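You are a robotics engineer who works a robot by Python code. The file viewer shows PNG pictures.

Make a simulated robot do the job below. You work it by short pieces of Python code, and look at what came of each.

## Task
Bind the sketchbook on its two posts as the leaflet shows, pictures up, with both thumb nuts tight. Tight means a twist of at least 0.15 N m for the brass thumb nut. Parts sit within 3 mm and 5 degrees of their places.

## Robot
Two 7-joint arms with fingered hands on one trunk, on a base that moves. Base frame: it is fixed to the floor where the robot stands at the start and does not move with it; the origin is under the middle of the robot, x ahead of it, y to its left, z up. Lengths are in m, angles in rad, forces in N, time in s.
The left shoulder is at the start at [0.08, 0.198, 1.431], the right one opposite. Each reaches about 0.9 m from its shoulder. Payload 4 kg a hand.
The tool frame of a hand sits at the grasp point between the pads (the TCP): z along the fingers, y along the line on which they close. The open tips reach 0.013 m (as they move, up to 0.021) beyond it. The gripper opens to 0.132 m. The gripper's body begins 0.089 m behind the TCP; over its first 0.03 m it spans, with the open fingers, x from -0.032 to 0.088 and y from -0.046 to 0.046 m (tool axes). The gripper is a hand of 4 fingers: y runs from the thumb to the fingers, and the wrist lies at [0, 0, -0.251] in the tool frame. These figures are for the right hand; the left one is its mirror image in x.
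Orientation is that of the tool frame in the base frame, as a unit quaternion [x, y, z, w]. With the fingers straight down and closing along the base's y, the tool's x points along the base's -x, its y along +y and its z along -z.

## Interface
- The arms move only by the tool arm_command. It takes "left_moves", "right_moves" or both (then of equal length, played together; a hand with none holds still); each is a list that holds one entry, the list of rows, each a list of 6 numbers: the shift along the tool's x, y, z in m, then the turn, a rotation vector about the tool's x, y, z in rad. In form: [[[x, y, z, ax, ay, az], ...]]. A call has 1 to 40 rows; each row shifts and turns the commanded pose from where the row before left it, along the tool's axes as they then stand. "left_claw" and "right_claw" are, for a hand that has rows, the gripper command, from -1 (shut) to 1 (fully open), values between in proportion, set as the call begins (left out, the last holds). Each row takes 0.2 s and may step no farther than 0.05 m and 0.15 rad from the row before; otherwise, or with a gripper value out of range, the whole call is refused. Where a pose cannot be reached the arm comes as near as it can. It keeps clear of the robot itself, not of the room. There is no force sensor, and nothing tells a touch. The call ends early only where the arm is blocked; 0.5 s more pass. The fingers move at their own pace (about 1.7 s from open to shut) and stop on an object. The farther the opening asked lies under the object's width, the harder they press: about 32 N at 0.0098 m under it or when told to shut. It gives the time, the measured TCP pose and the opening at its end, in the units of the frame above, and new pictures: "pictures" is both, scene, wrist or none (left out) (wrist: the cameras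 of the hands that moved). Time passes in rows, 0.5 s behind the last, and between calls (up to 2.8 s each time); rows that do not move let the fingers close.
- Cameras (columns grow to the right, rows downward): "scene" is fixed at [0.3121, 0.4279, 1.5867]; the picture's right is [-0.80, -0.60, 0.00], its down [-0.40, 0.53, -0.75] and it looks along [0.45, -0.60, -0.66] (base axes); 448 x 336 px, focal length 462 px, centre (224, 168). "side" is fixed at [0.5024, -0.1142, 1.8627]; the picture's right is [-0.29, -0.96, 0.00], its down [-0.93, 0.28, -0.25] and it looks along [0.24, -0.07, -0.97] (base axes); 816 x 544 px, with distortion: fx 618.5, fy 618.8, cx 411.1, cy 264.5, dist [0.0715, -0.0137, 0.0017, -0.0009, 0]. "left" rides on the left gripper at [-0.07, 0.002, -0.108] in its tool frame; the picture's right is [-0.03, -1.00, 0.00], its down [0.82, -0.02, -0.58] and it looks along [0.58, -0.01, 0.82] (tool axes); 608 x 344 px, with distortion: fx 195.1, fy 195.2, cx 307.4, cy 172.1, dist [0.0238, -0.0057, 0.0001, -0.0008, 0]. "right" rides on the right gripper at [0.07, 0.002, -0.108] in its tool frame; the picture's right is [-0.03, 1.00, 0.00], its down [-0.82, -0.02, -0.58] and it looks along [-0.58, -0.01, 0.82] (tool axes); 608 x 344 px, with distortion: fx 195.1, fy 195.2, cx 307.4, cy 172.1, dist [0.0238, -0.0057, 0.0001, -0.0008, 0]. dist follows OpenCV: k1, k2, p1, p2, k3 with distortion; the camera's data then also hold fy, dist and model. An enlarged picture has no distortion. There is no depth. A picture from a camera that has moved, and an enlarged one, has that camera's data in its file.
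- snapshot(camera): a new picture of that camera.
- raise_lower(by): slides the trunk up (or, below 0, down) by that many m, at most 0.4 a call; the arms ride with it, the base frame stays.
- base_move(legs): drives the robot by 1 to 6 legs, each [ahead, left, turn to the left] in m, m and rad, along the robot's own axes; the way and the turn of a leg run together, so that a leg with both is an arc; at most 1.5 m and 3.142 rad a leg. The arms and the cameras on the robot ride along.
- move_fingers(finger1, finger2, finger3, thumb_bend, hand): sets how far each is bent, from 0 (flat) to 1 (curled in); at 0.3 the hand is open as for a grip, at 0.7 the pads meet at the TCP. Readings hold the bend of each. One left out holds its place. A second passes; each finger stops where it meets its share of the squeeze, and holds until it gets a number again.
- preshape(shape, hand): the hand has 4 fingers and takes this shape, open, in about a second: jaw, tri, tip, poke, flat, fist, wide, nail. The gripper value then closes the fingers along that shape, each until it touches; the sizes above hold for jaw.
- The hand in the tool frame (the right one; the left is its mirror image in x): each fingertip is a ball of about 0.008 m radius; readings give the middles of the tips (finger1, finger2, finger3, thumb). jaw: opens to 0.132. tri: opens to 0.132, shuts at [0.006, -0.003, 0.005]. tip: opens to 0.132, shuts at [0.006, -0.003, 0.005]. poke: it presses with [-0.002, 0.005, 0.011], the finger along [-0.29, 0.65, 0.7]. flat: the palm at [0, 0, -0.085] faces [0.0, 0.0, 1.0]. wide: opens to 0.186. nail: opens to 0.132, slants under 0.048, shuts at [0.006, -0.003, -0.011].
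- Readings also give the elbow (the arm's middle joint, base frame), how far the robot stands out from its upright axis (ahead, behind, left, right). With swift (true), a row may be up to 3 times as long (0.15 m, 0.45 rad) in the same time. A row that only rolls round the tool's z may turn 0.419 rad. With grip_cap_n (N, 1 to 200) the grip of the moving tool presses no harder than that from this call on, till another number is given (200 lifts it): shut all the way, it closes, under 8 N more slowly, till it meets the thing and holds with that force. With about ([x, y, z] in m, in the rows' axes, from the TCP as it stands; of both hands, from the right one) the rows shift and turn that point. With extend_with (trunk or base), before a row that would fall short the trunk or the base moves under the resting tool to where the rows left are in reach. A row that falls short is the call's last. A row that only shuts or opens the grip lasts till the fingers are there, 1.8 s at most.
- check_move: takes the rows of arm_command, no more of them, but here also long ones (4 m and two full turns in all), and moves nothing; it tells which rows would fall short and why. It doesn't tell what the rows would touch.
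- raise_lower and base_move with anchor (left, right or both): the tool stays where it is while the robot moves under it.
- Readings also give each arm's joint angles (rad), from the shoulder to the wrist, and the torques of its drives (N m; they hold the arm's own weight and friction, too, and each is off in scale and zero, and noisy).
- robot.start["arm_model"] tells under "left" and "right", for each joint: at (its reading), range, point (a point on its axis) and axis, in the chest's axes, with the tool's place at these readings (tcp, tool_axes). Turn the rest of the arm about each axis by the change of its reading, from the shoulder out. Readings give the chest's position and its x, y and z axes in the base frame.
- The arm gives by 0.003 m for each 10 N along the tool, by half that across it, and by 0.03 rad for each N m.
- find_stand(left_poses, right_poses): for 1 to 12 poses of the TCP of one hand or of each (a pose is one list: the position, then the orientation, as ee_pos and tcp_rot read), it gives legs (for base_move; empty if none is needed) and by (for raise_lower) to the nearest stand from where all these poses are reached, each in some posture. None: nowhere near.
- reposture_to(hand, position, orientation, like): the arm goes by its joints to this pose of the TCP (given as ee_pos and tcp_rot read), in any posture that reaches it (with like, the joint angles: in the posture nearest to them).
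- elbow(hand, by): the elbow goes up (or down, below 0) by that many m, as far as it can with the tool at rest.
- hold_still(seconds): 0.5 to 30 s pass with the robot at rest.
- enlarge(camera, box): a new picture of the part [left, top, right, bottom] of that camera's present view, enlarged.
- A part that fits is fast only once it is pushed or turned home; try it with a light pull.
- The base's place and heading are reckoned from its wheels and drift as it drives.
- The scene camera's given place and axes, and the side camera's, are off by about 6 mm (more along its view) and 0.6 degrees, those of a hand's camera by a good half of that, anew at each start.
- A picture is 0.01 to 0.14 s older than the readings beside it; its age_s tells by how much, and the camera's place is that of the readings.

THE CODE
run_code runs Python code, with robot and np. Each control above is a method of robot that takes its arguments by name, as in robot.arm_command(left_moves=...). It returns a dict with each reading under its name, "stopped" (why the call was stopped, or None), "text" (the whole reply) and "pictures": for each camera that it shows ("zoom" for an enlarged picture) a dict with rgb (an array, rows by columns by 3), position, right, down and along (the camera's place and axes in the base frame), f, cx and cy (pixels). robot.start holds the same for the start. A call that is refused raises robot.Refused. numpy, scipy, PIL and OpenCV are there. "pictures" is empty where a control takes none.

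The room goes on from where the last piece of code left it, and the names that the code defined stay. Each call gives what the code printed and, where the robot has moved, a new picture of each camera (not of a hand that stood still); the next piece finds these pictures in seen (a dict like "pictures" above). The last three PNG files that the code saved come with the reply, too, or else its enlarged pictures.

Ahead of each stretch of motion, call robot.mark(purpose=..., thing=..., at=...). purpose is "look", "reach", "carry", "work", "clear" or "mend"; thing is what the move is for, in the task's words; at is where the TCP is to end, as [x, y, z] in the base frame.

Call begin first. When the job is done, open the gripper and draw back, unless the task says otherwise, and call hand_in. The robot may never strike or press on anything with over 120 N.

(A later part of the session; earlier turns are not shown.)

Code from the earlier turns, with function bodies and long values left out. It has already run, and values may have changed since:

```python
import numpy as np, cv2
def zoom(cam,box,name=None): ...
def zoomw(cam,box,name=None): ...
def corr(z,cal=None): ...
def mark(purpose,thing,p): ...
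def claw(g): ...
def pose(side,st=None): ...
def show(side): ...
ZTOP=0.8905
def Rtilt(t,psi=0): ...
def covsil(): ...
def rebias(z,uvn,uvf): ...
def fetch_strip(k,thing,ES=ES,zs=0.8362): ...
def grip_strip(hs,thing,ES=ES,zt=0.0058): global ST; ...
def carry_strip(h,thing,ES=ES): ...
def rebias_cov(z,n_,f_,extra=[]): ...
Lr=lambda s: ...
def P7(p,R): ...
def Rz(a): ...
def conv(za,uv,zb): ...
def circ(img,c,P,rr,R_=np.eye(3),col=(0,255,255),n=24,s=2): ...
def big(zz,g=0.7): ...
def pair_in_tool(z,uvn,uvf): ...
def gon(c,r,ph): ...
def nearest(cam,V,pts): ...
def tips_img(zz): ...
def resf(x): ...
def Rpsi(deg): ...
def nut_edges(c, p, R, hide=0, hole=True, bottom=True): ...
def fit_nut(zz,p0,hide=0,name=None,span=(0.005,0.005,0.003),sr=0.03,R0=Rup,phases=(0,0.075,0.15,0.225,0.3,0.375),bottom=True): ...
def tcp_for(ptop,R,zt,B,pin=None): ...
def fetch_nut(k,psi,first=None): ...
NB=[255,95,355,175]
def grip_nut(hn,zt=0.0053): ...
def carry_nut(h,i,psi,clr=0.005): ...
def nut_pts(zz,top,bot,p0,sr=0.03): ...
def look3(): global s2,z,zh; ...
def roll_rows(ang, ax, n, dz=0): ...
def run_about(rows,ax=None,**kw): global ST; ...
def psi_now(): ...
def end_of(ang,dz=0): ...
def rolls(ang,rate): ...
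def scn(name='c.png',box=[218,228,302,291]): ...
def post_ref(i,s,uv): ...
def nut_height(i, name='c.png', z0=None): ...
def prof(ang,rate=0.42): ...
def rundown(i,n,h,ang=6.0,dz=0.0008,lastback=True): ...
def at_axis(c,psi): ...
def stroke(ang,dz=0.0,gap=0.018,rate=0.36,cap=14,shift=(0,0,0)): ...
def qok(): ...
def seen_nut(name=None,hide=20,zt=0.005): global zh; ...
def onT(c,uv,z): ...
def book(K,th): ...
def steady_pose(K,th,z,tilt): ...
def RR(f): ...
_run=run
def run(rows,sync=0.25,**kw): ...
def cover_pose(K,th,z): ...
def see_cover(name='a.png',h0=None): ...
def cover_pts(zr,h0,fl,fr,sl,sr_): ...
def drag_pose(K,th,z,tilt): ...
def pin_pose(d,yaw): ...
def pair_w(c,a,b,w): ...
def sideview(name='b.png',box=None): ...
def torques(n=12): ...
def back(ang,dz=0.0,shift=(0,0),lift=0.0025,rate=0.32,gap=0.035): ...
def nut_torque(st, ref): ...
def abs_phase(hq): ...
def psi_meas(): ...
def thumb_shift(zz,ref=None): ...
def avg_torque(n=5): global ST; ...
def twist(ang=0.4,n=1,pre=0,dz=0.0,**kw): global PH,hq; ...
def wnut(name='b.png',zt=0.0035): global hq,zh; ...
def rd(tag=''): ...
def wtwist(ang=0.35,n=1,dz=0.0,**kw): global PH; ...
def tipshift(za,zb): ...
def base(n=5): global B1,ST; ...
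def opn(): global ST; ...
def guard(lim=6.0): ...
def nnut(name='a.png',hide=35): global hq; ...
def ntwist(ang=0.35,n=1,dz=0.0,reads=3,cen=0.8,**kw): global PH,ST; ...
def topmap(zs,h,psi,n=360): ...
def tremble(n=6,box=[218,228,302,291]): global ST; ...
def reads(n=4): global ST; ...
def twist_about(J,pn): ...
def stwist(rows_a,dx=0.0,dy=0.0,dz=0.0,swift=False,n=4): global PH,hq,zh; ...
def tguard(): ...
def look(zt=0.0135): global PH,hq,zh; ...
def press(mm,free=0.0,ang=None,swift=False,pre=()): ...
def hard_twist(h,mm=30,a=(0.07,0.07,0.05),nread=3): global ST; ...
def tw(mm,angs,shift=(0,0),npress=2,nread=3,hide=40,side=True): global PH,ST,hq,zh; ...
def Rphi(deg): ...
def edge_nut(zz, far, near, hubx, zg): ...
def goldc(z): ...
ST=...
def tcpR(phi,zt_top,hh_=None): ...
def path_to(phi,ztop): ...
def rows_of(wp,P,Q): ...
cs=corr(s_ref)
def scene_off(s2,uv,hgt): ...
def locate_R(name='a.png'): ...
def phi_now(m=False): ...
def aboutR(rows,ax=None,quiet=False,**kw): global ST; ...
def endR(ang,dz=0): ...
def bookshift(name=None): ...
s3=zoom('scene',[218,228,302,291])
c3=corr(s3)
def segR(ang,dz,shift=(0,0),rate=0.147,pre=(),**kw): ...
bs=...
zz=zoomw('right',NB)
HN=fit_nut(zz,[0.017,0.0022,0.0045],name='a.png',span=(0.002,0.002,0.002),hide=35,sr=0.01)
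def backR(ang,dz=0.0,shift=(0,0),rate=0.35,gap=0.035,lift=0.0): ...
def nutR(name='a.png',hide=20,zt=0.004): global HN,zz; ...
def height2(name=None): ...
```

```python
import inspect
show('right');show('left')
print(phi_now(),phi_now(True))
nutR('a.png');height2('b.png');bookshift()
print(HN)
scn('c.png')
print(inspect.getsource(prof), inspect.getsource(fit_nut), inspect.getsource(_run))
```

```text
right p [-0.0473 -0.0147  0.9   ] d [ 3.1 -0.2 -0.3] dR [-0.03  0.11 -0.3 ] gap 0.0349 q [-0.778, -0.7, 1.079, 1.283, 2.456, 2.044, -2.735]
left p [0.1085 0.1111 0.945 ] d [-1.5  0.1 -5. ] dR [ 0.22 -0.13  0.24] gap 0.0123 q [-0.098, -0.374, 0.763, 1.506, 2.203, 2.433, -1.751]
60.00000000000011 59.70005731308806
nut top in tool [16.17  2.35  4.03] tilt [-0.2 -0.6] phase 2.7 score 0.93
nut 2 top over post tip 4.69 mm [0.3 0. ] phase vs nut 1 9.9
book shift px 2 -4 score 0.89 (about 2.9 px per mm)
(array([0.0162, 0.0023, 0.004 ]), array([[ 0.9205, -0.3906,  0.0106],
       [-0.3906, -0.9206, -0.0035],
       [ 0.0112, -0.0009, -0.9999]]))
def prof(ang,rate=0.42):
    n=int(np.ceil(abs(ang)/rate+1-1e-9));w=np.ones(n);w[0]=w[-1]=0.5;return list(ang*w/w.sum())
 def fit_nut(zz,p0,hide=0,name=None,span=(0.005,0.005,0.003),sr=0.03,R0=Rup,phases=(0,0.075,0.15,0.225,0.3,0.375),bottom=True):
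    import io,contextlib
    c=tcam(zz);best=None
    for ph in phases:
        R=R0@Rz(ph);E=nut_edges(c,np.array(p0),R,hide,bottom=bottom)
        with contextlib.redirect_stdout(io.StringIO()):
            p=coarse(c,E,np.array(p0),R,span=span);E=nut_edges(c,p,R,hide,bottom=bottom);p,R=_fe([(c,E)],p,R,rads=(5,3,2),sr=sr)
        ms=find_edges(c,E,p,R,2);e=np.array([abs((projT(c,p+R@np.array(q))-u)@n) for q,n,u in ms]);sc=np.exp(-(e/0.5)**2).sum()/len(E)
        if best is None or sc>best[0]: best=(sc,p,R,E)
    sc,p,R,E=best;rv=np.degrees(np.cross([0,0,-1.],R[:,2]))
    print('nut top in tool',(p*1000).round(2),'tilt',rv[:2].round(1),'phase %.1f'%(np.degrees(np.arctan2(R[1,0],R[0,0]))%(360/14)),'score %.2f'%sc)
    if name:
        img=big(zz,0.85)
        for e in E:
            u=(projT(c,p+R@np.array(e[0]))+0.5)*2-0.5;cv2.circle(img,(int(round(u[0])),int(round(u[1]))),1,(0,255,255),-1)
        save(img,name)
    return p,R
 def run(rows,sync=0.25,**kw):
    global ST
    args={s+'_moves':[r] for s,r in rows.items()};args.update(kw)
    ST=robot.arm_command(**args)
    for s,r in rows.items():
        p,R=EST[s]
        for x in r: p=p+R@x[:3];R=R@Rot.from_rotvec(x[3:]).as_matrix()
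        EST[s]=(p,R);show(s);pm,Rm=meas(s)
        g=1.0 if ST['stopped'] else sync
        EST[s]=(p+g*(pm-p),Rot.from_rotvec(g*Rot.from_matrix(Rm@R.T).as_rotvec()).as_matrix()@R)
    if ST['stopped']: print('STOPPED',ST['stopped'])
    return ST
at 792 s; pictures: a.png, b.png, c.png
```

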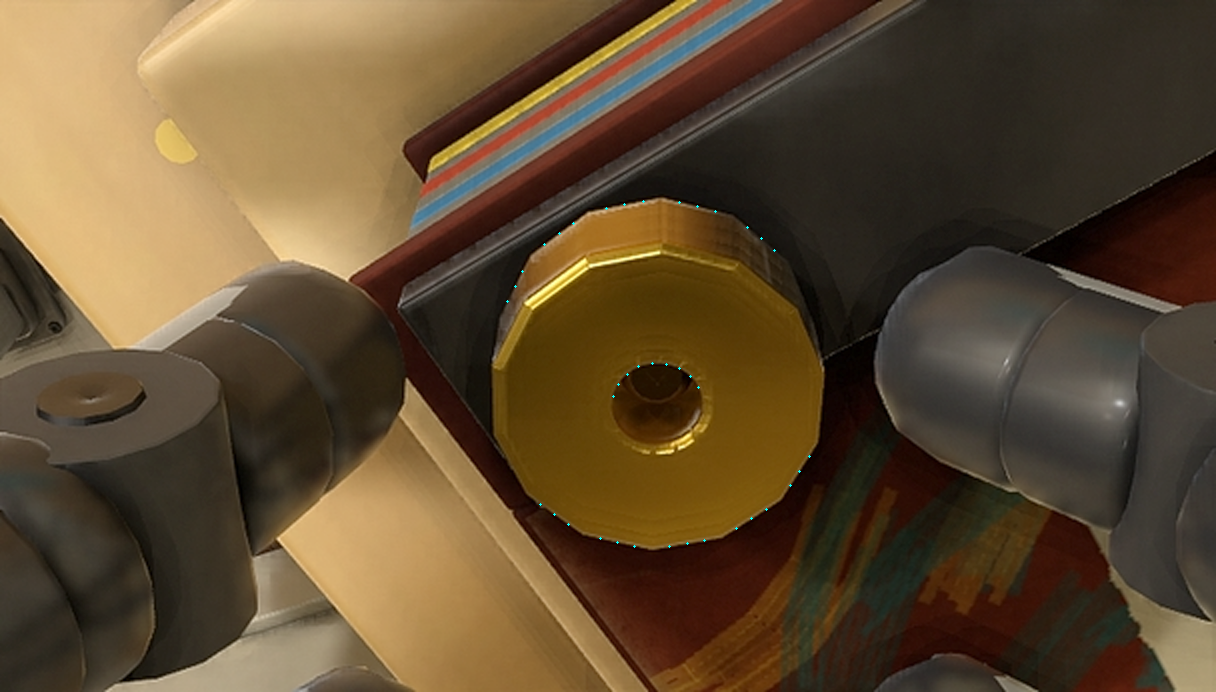

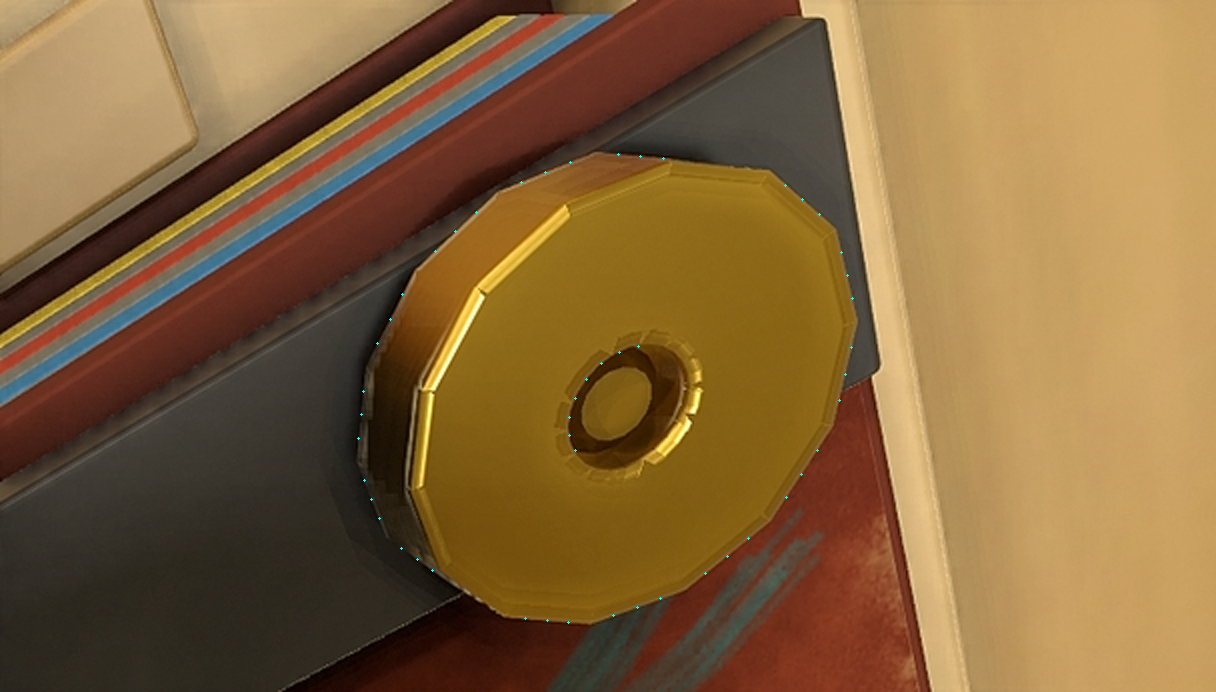

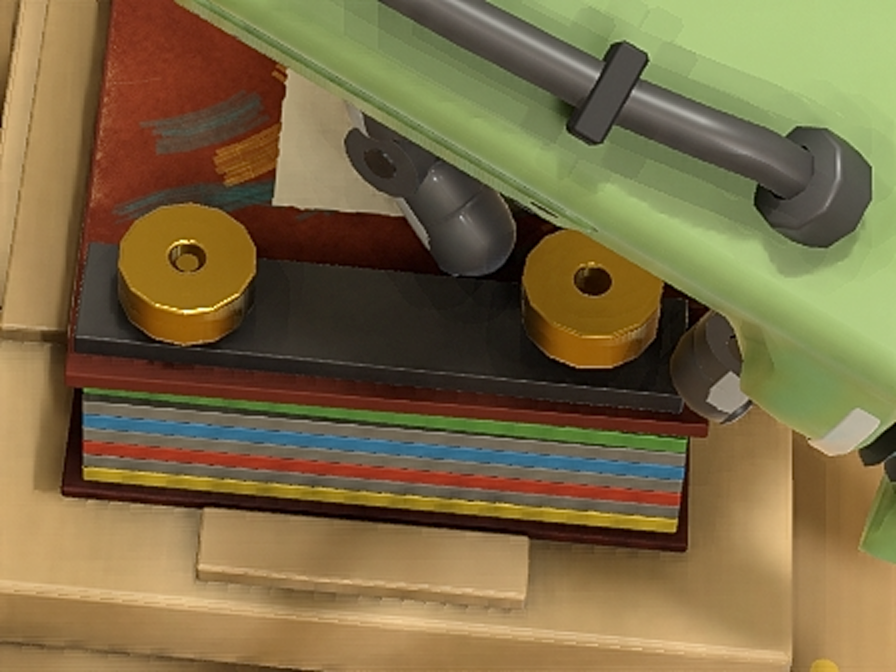

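```python
mark('work','brass thumb nut',pose('right')[0]+pose('right')[1]@[-0.001,0,0.0003])
aboutR([[-0.001,0,0.0003,0,0,0]])
segR(5.65,0.0009,rate=0.2,pre=[[0.]*6],right_claw=-1,grip_cap_n=7)
nutR('a.png',hide=35);bookshift();scn('c.png')
```

```text
t 792.8 phi 60 axis [-37.9  -0.9 899. ] d [ 3.  -0.1 -1. ] dRz -0.5 tips y [ 24.3  24.8 -25.4 -26.2] q [-0.777, -0.707, 1.079, 1.288, 2.456, 2.044, -2.733] tq [0.08, 5.21, 10.67, 7.21, 0.07, 0.11, -0.05]
t 800.0 phi 96 axis [-38.1  -1.7 898.3] d [ 2.8 -1.  -0.7] dRz -0.6 tips y [ 18.9   5.1  -6.4 -16.6] q [-0.749, -0.305, 0.375, 1.768, 2.278, 2.33, 2.714] tq [0.52, 6.85, 8.85, 7.45, 0.03, 0.46, -0.12]
nut top in tool [17.39  2.41  4.63] tilt [-0.4 -0.3] phase 12.4 score 0.95
book shift px 2 -5 score 0.88 (about 2.9 px per mm)
at 800 s; pictures: scene, right, side, a.png, c.png
```

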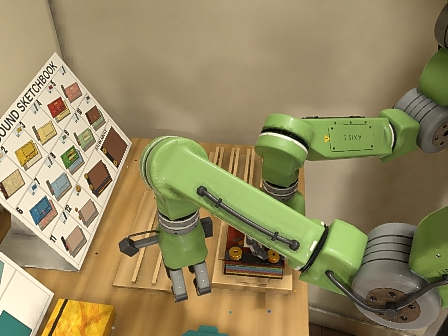

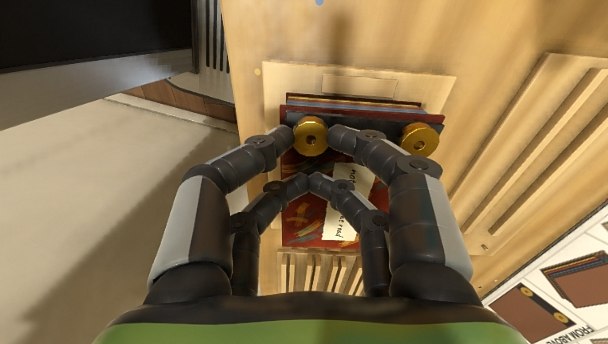

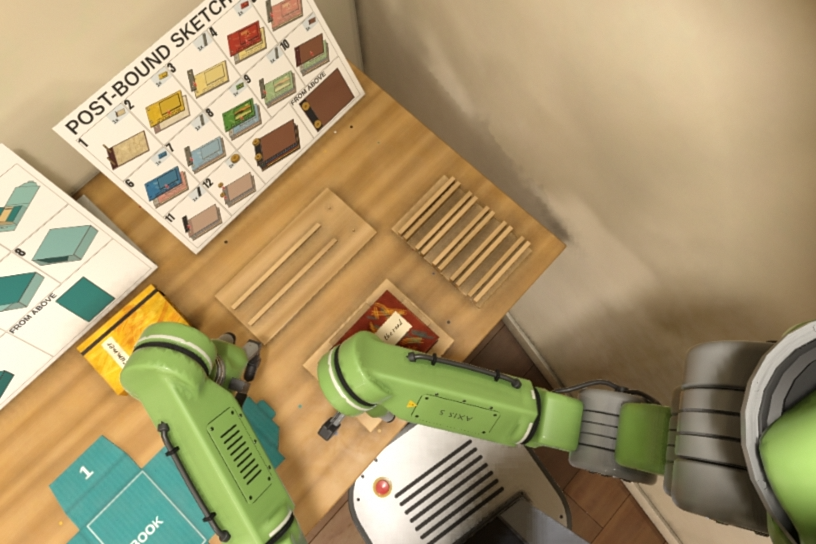

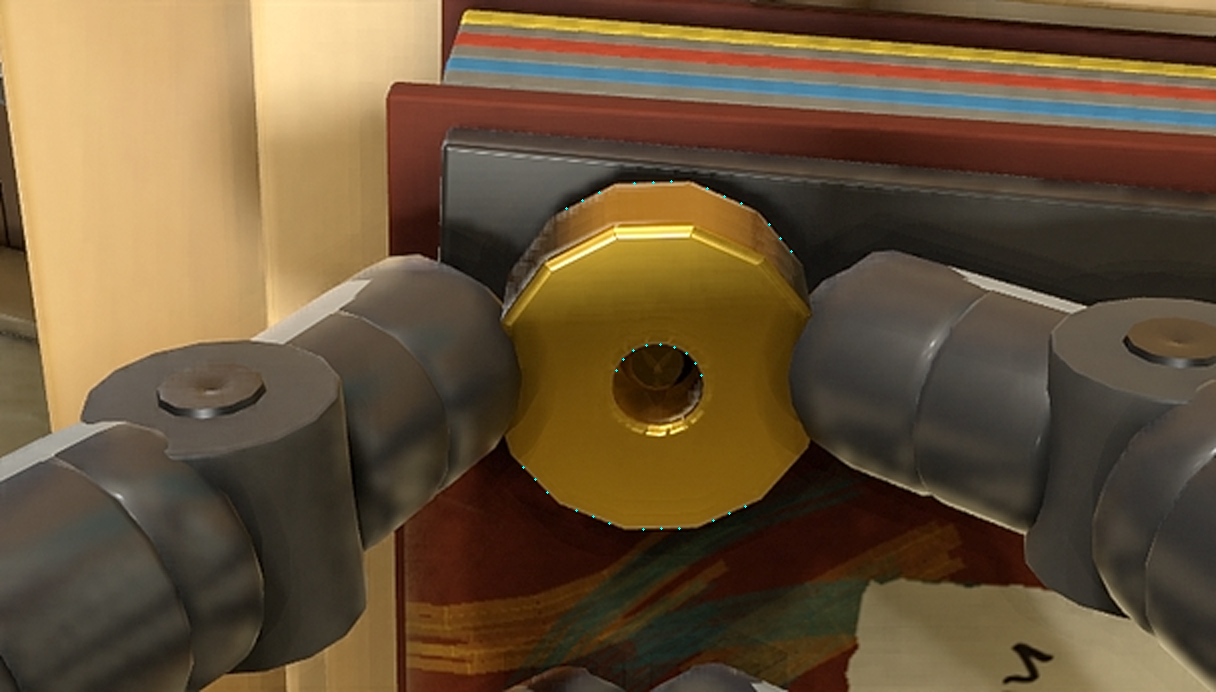

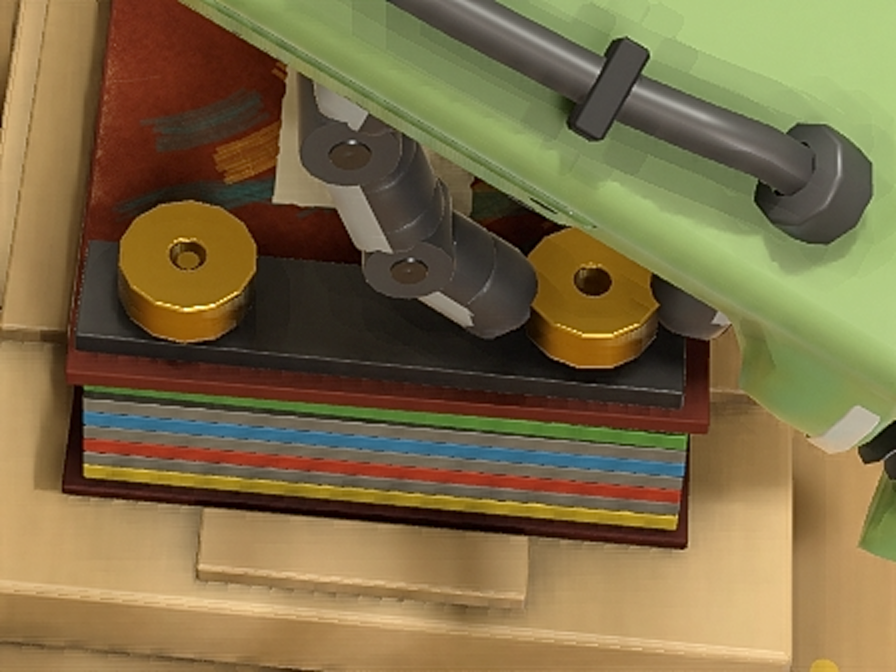

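```python
height2('b.png');show('right')
```

```text
nut 2 top over post tip 3.98 mm [0.1 0.1] phase vs nut 1 8.8
right p [-0.0376 -0.0193  0.8984] d [ 2.8 -1.  -0.7] dR [-0.22  0.13 -0.58] gap 0.0121 q [-0.749, -0.305, 0.375, 1.768, 2.278, 2.33, 2.714]
at 800 s; pictures: b.png
```

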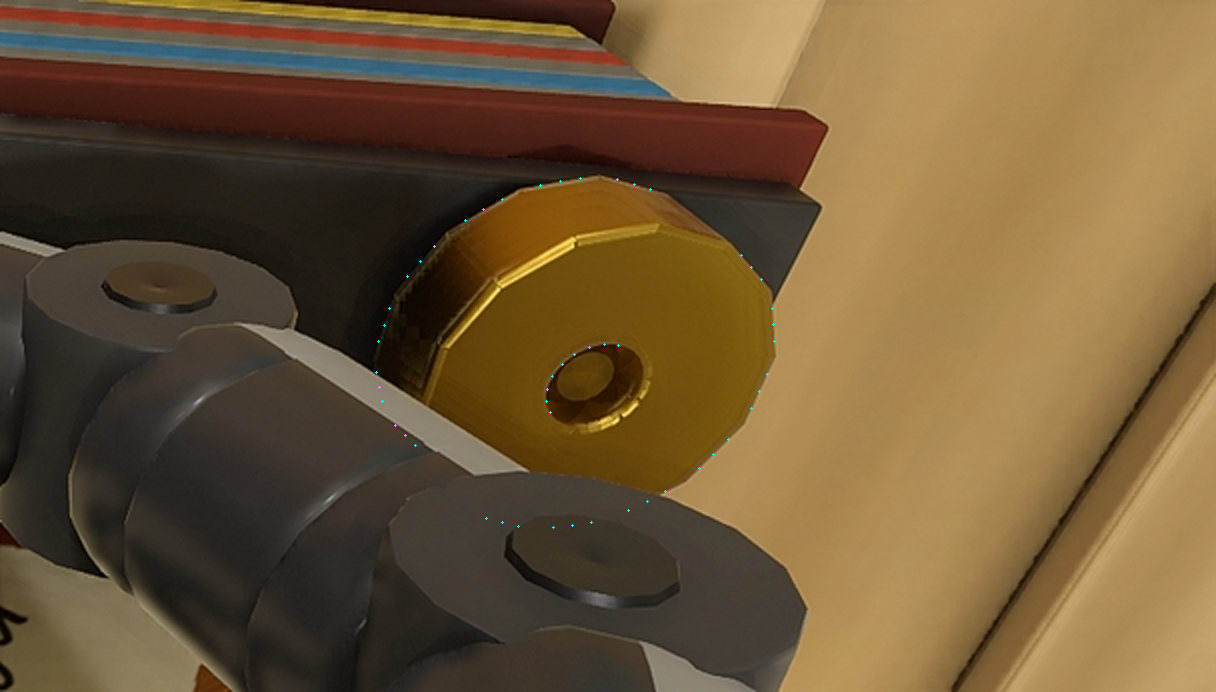

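```python
backR(5.65,dz=0.0003,shift=(-0.0004,-0.0005))
nutR('a.png');h=height2();bookshift()
e=HN[0][:2]-np.array([0.0172,0.0023]);print('err',e*1000)
if np.abs(e).max()<0.0009 and 0.003<h<0.0045:
    segR(5.65,0.0011,shift=(0.0004,0.0006),rate=0.2,pre=[[0.]*6],right_claw=-1,grip_cap_n=7)
    nutR('b.png',hide=35);height2();bookshift();scn('c.png')
```

```text
t 805.2 phi 60 axis [-37.9  -1.9 900.6] d [ 3.4 -0.7  1.8] dRz -0.4 tips y [ 25.3  24.9 -24.8 -25.7] q [-0.775, -0.682, 1.035, 1.318, 2.447, 2.058, -2.745] tq [0.36, 5.42, 10.78, 6.96, -0.03, 0.24, -0.07]
nut top in tool [16.96  2.11  5.86] tilt [-0.2 -0.6] phase 2.1 score 0.94
nut 2 top over post tip 3.86 mm [ 0.3 -0.1] phase vs nut 1 9.2
book shift px 2 -5 score 0.87 (about 2.9 px per mm)
err [-0.2418 -0.1866]
t 812.5 phi 96 axis [-38.7  -1.1 899.8] d [ 2.2 -0.5  2.2] dRz -0.3 tips y [ 18.9   3.8  -7.5 -16.3] q [-0.752, -0.291, 0.349, 1.78, 2.278, 2.33, 2.712] tq [-0.29, 5.48, 9.02, 7.15, -0.24, 0.38, -0.13]
nut top in tool [16.53  2.56  5.77] tilt [-0.5 -0.4] phase 7.4 score 0.97
nut 2 top over post tip 3.58 mm [-0.   0.3] phase vs nut 1 3.7
book shift px 2 -6 score 0.88 (about 2.9 px per mm)
at 812 s; pictures: scene, side, a.png, b.png, c.png
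```

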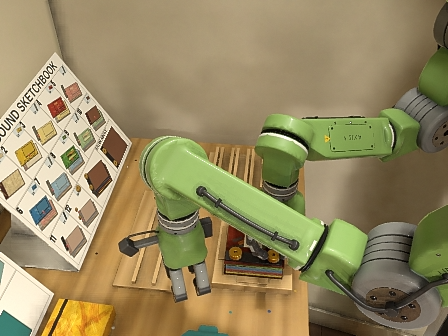

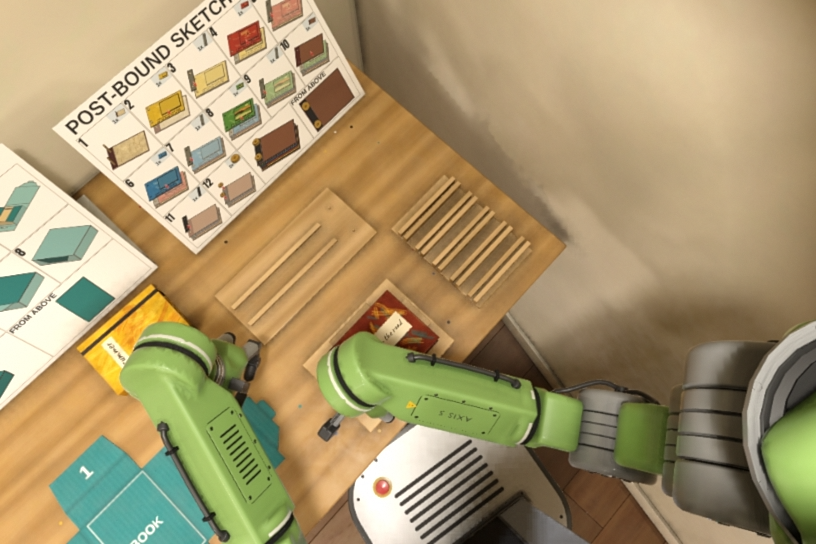

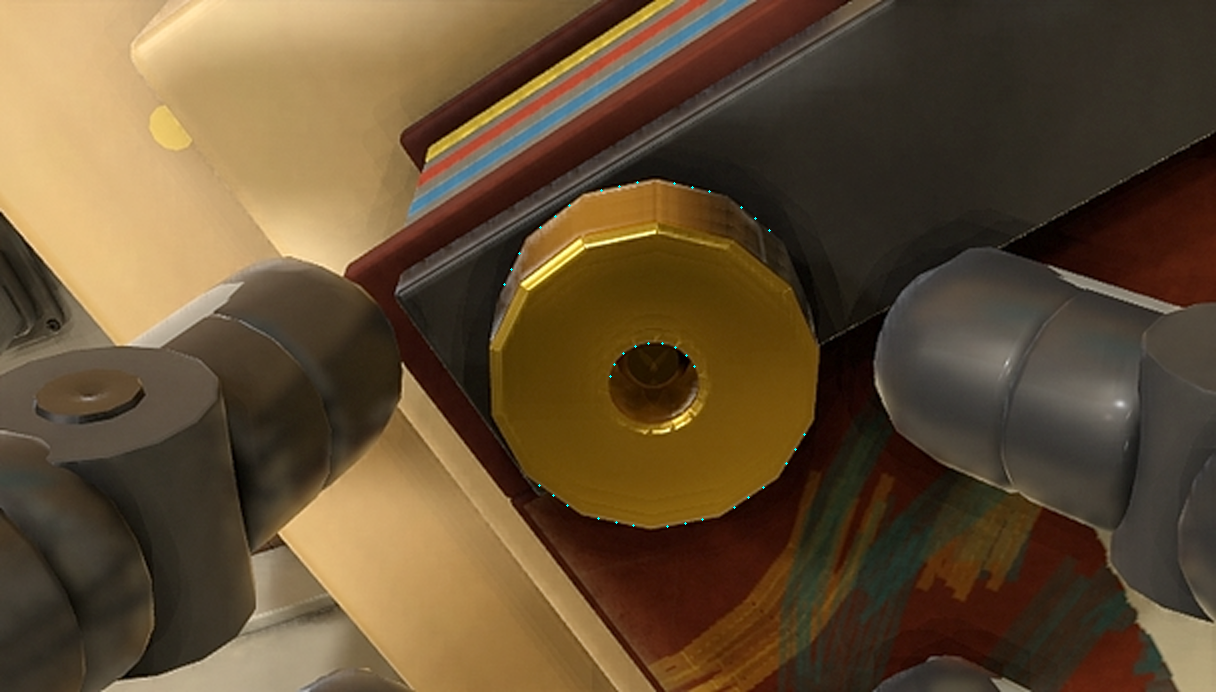

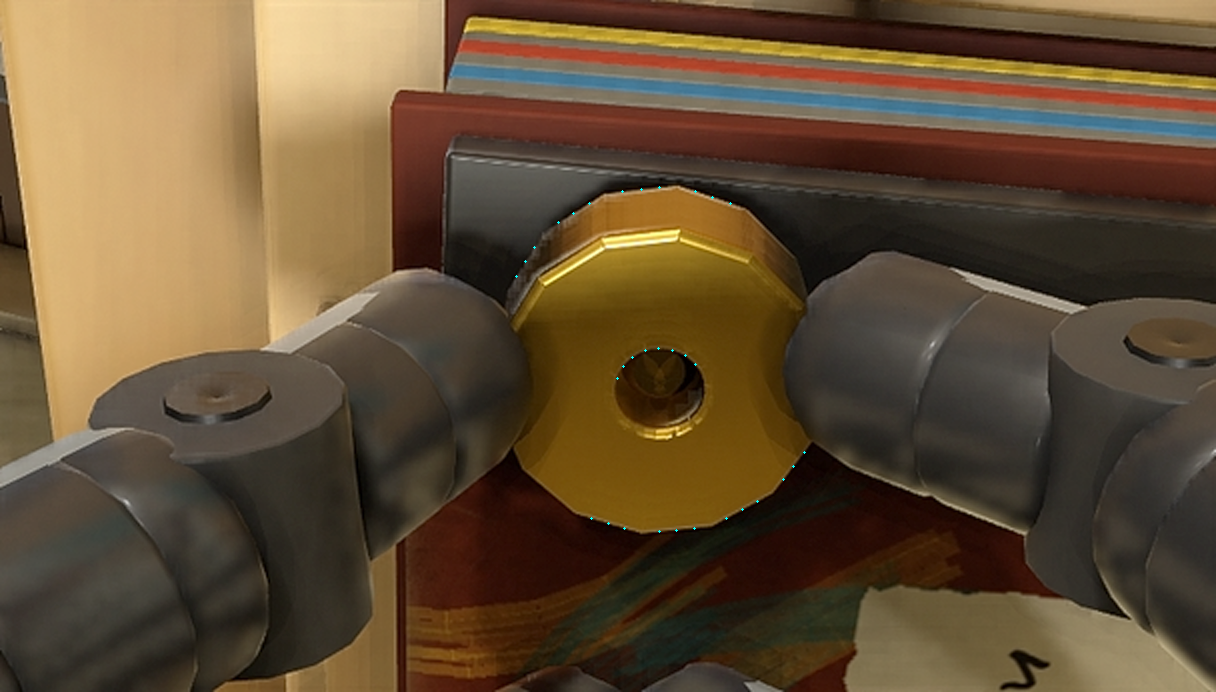

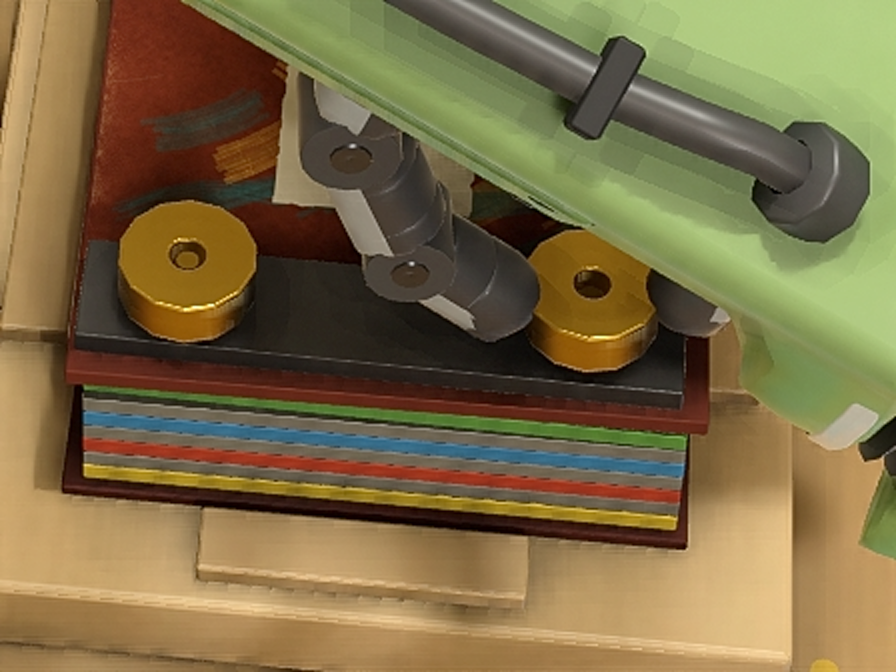

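```python
backR(5.65,dz=0.0025,shift=(-0.0002,-0.0006))
nutR('a.png');h=height2();bookshift()
e=HN[0][:2]-np.array([0.0172,0.0023]);print('err',e*1000)
```

```text
t 817.5 phi 60 axis [-37.2  -2.4 897.6] d [ 4.  -1.1  2.5] dRz -0.3 tips y [ 26.1  25.1 -26.2 -24.4] q [-0.77, -0.667, 1.014, 1.323, 2.449, 2.059, -2.752] tq [0.02, 4.8, 10.75, 7.37, -0.01, 0.16, -0.08]
nut top in tool [17.14  1.34  3.69] tilt [-0.2 -0.5] phase 22.5 score 0.93
nut 2 top over post tip 2.98 mm [0.3 0. ] phase vs nut 1 4.0
book shift px 2 -6 score 0.87 (about 2.9 px per mm)
err [-0.0551 -0.9563]
at 818 s; pictures: scene, right, side, a.png
```

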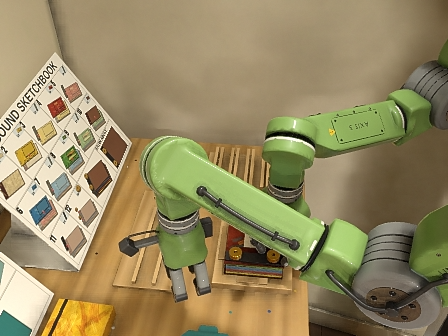

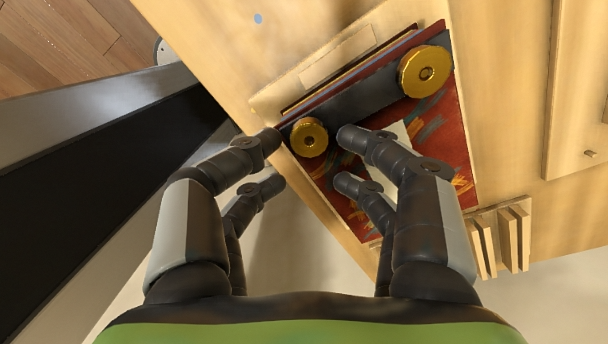

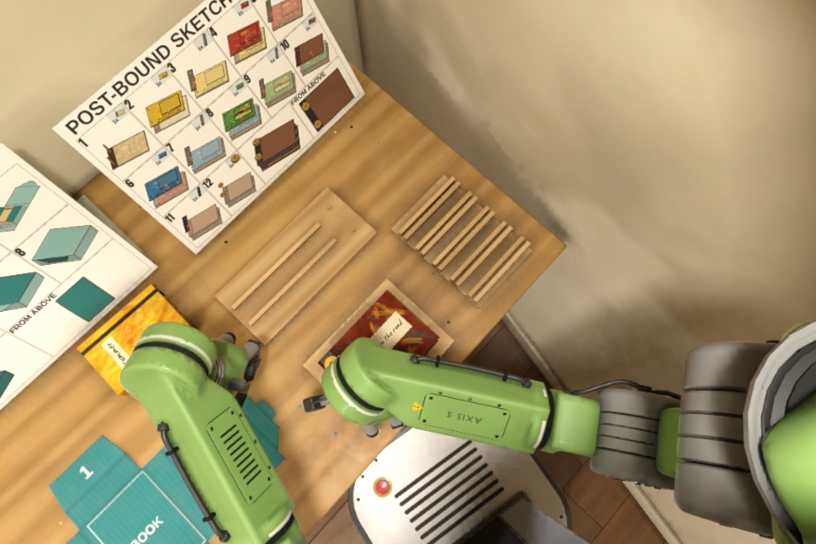

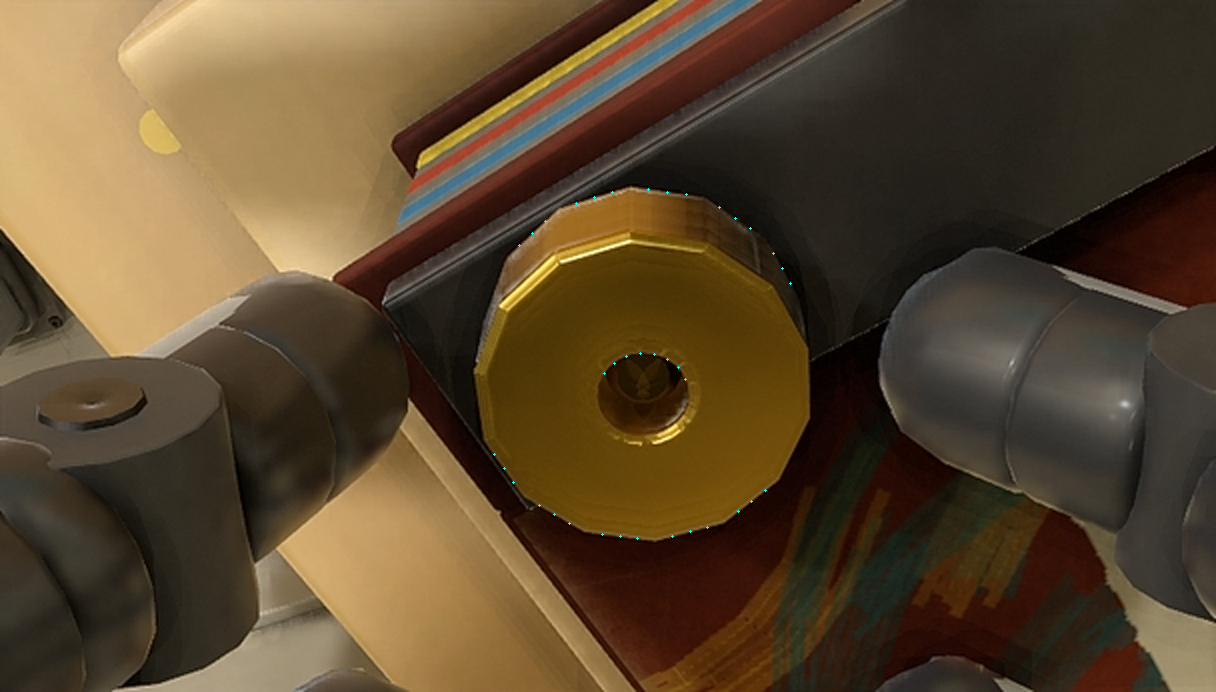

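```python
segR(5.65,0.0010,shift=(0.0002,0.0009),rate=0.2,pre=[[0,-0.0006,0,0,0,0]],right_claw=-1,grip_cap_n=7)
nutR('b.png',hide=35);b=bookshift();scn('c.png')
if abs(b[0])<7 and -9<b[1]<4 and b[2]>0.8:
    backR(5.65,dz=0.0003,shift=(-0.0003,-0.0005))
    nutR('a.png');h=height2();bookshift()
    e=HN[0][:2]-np.array([0.0172,0.0023]);print('err',e*1000)
```

```text
t 824.8 phi 96 axis [-38.   -2.3 897.6] d [ 3.4 -2.3  3.5] dRz -0.6 tips y [ 18.9   4.8  -7.2 -15.8] q [-0.749, -0.291, 0.339, 1.782, 2.288, 2.314, 2.724] tq [-0.09, 6.39, 8.92, 6.9, -0.16, 0.33, -0.1]
nut top in tool [17.68  2.6   4.29] tilt [-0.3 -0.4] phase 22.3 score 0.94
book shift px 2 -5 score 0.88 (about 2.9 px per mm)
t 829.9 phi 60 axis [-40.5  -1.1 896.9] d [ 1.4 -0.6  3.1] dRz -0.1 tips y [ 25.3  25.1 -25.9 -25.6] q [-0.778, -0.672, 1.011, 1.328, 2.445, 2.058, -2.745] tq [0.06, 4.53, 10.45, 7.09, 0.03, 0.15, -0.06]
nut top in tool [18.05  3.63  3.91] tilt [-0.1 -0.3] phase 12.7 score 0.97
nut 2 top over post tip 2.29 mm [ 0.3 -0. ] phase vs nut 1 19.7
book shift px 2 -5 score 0.87 (about 2.9 px per mm)
err [0.8513 1.3316]
at 830 s; pictures: scene, side, b.png, c.png, a.png
```

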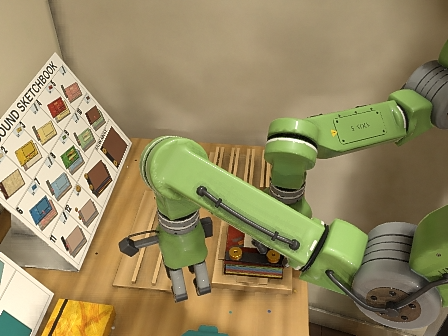

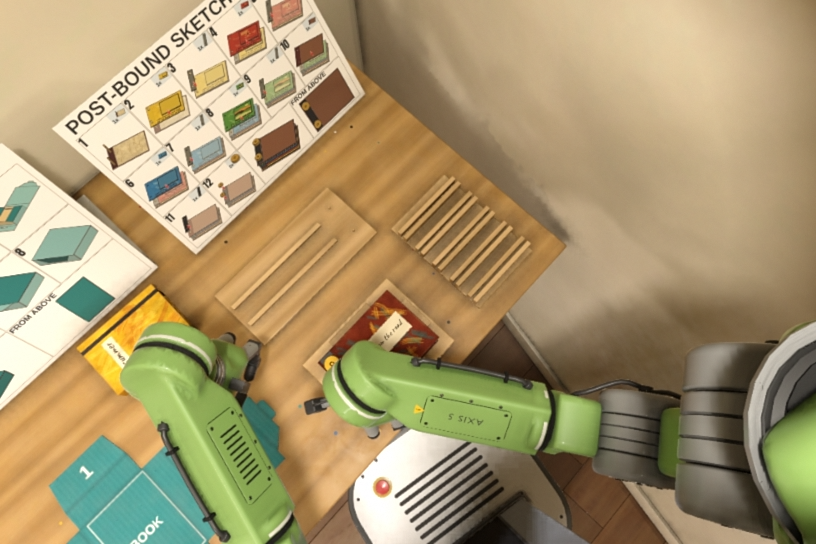

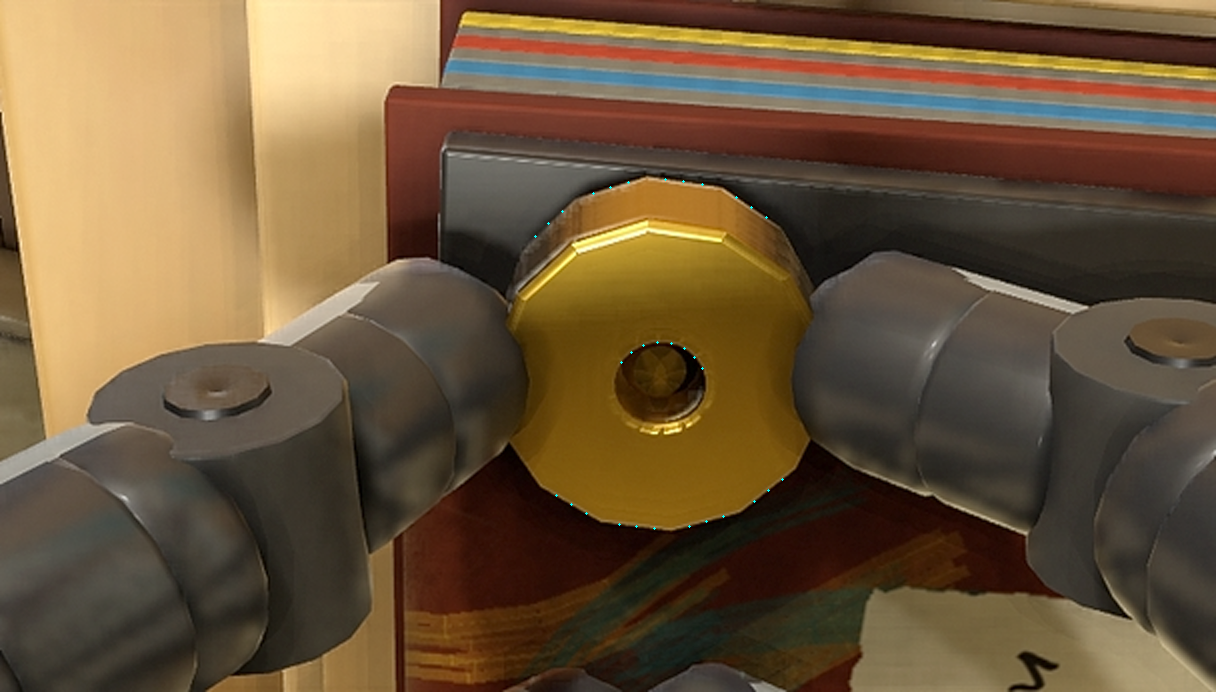

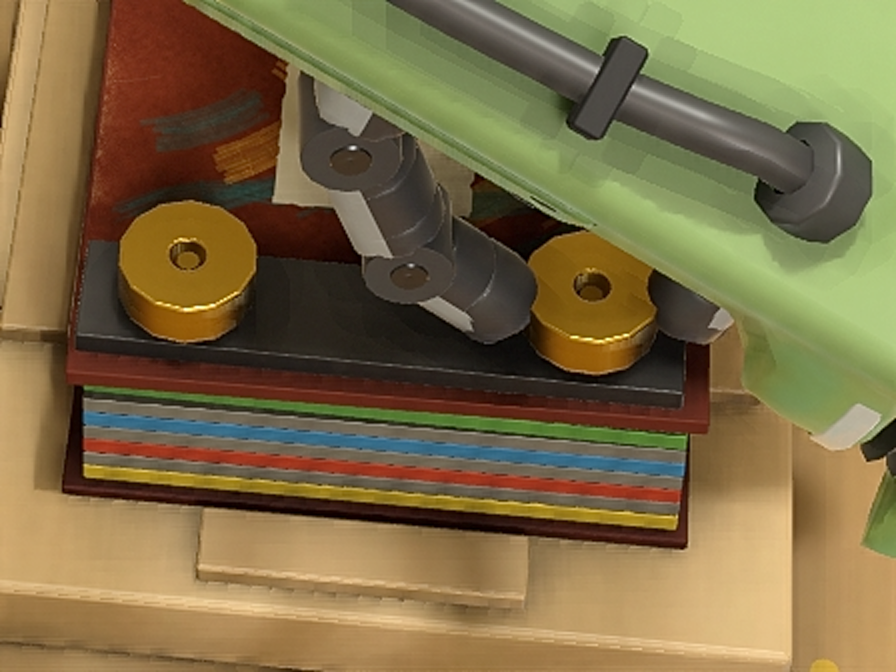

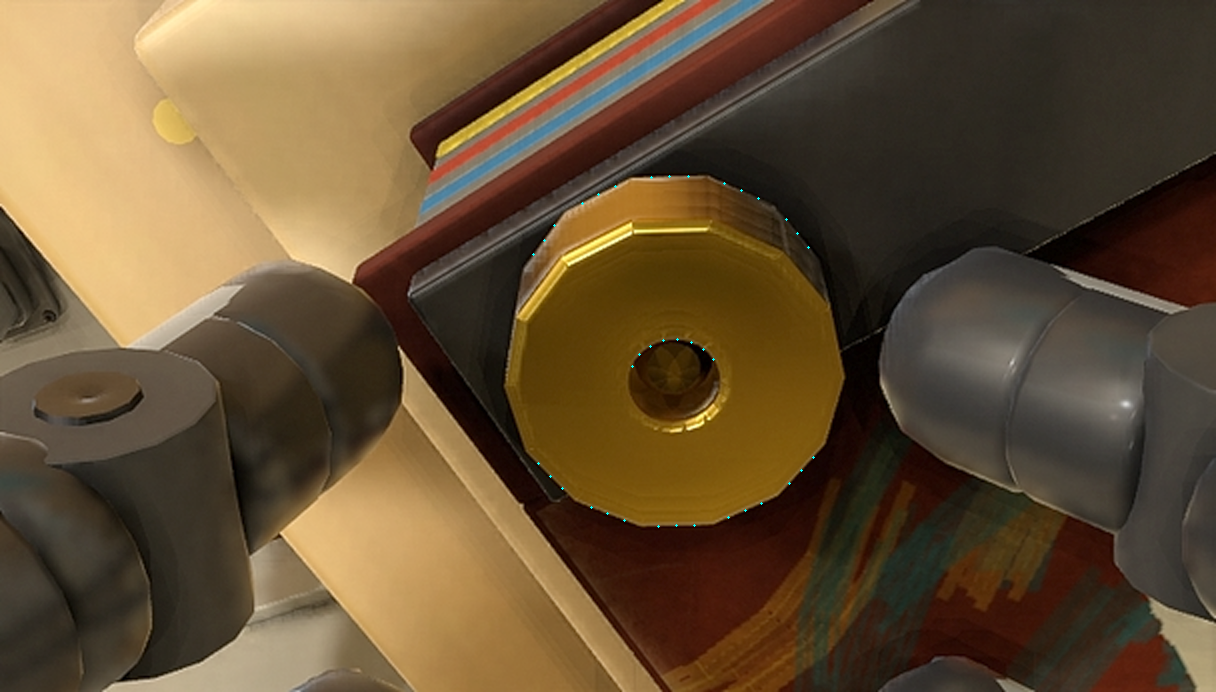

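```python
d_=np.array([0.0007,0.0011,0.0009])
mark('work','brass thumb nut',pose('right')[0]+pose('right')[1]@d_)
aboutR([[*d_,0,0,0]])
nutR(None)
segR(3.85,0.0006,shift=(0.0001,0.0004),rate=0.2,pre=[[0.]*6],right_claw=-1,grip_cap_n=6)
nutR('a.png',hide=35);b=bookshift();scn('c.png')
```

```text
t 831.0 phi 60 axis [-38.2  -1.  895.4] d [ 2.3 -0.5  2.5] dRz -0.5 tips y [ 25.3  25.1 -25.9 -25.6] q [-0.78, -0.667, 1.007, 1.325, 2.445, 2.056, -2.738] tq [-0.61, 4.75, 10.32, 7.47, 0.02, 0.06, -0.08]
nut top in tool [16.8   3.08  3.23] tilt [-0.2 -0.3] phase 12.3 score 0.95
t 836.6 phi -161 axis [-37.2  -0.3 897.2] d [ 3.3 -0.3  4.7] dRz -0.1 tips y [ 18.9   5.4  -6.6 -16.3] q [-0.782, -0.305, 0.529, 1.564, 2.332, 2.248, 0.993] tq [0.33, 7.57, 10.34, 7.06, -0.2, 0.1, -0.06]
nut top in tool [17.25  2.7   3.16] tilt [-0.2 -0.9] phase 15.0 score 0.94
book shift px 1 -5 score 0.98 (about 2.9 px per mm)
at 837 s; pictures: scene, right, side, a.png, c.png
```

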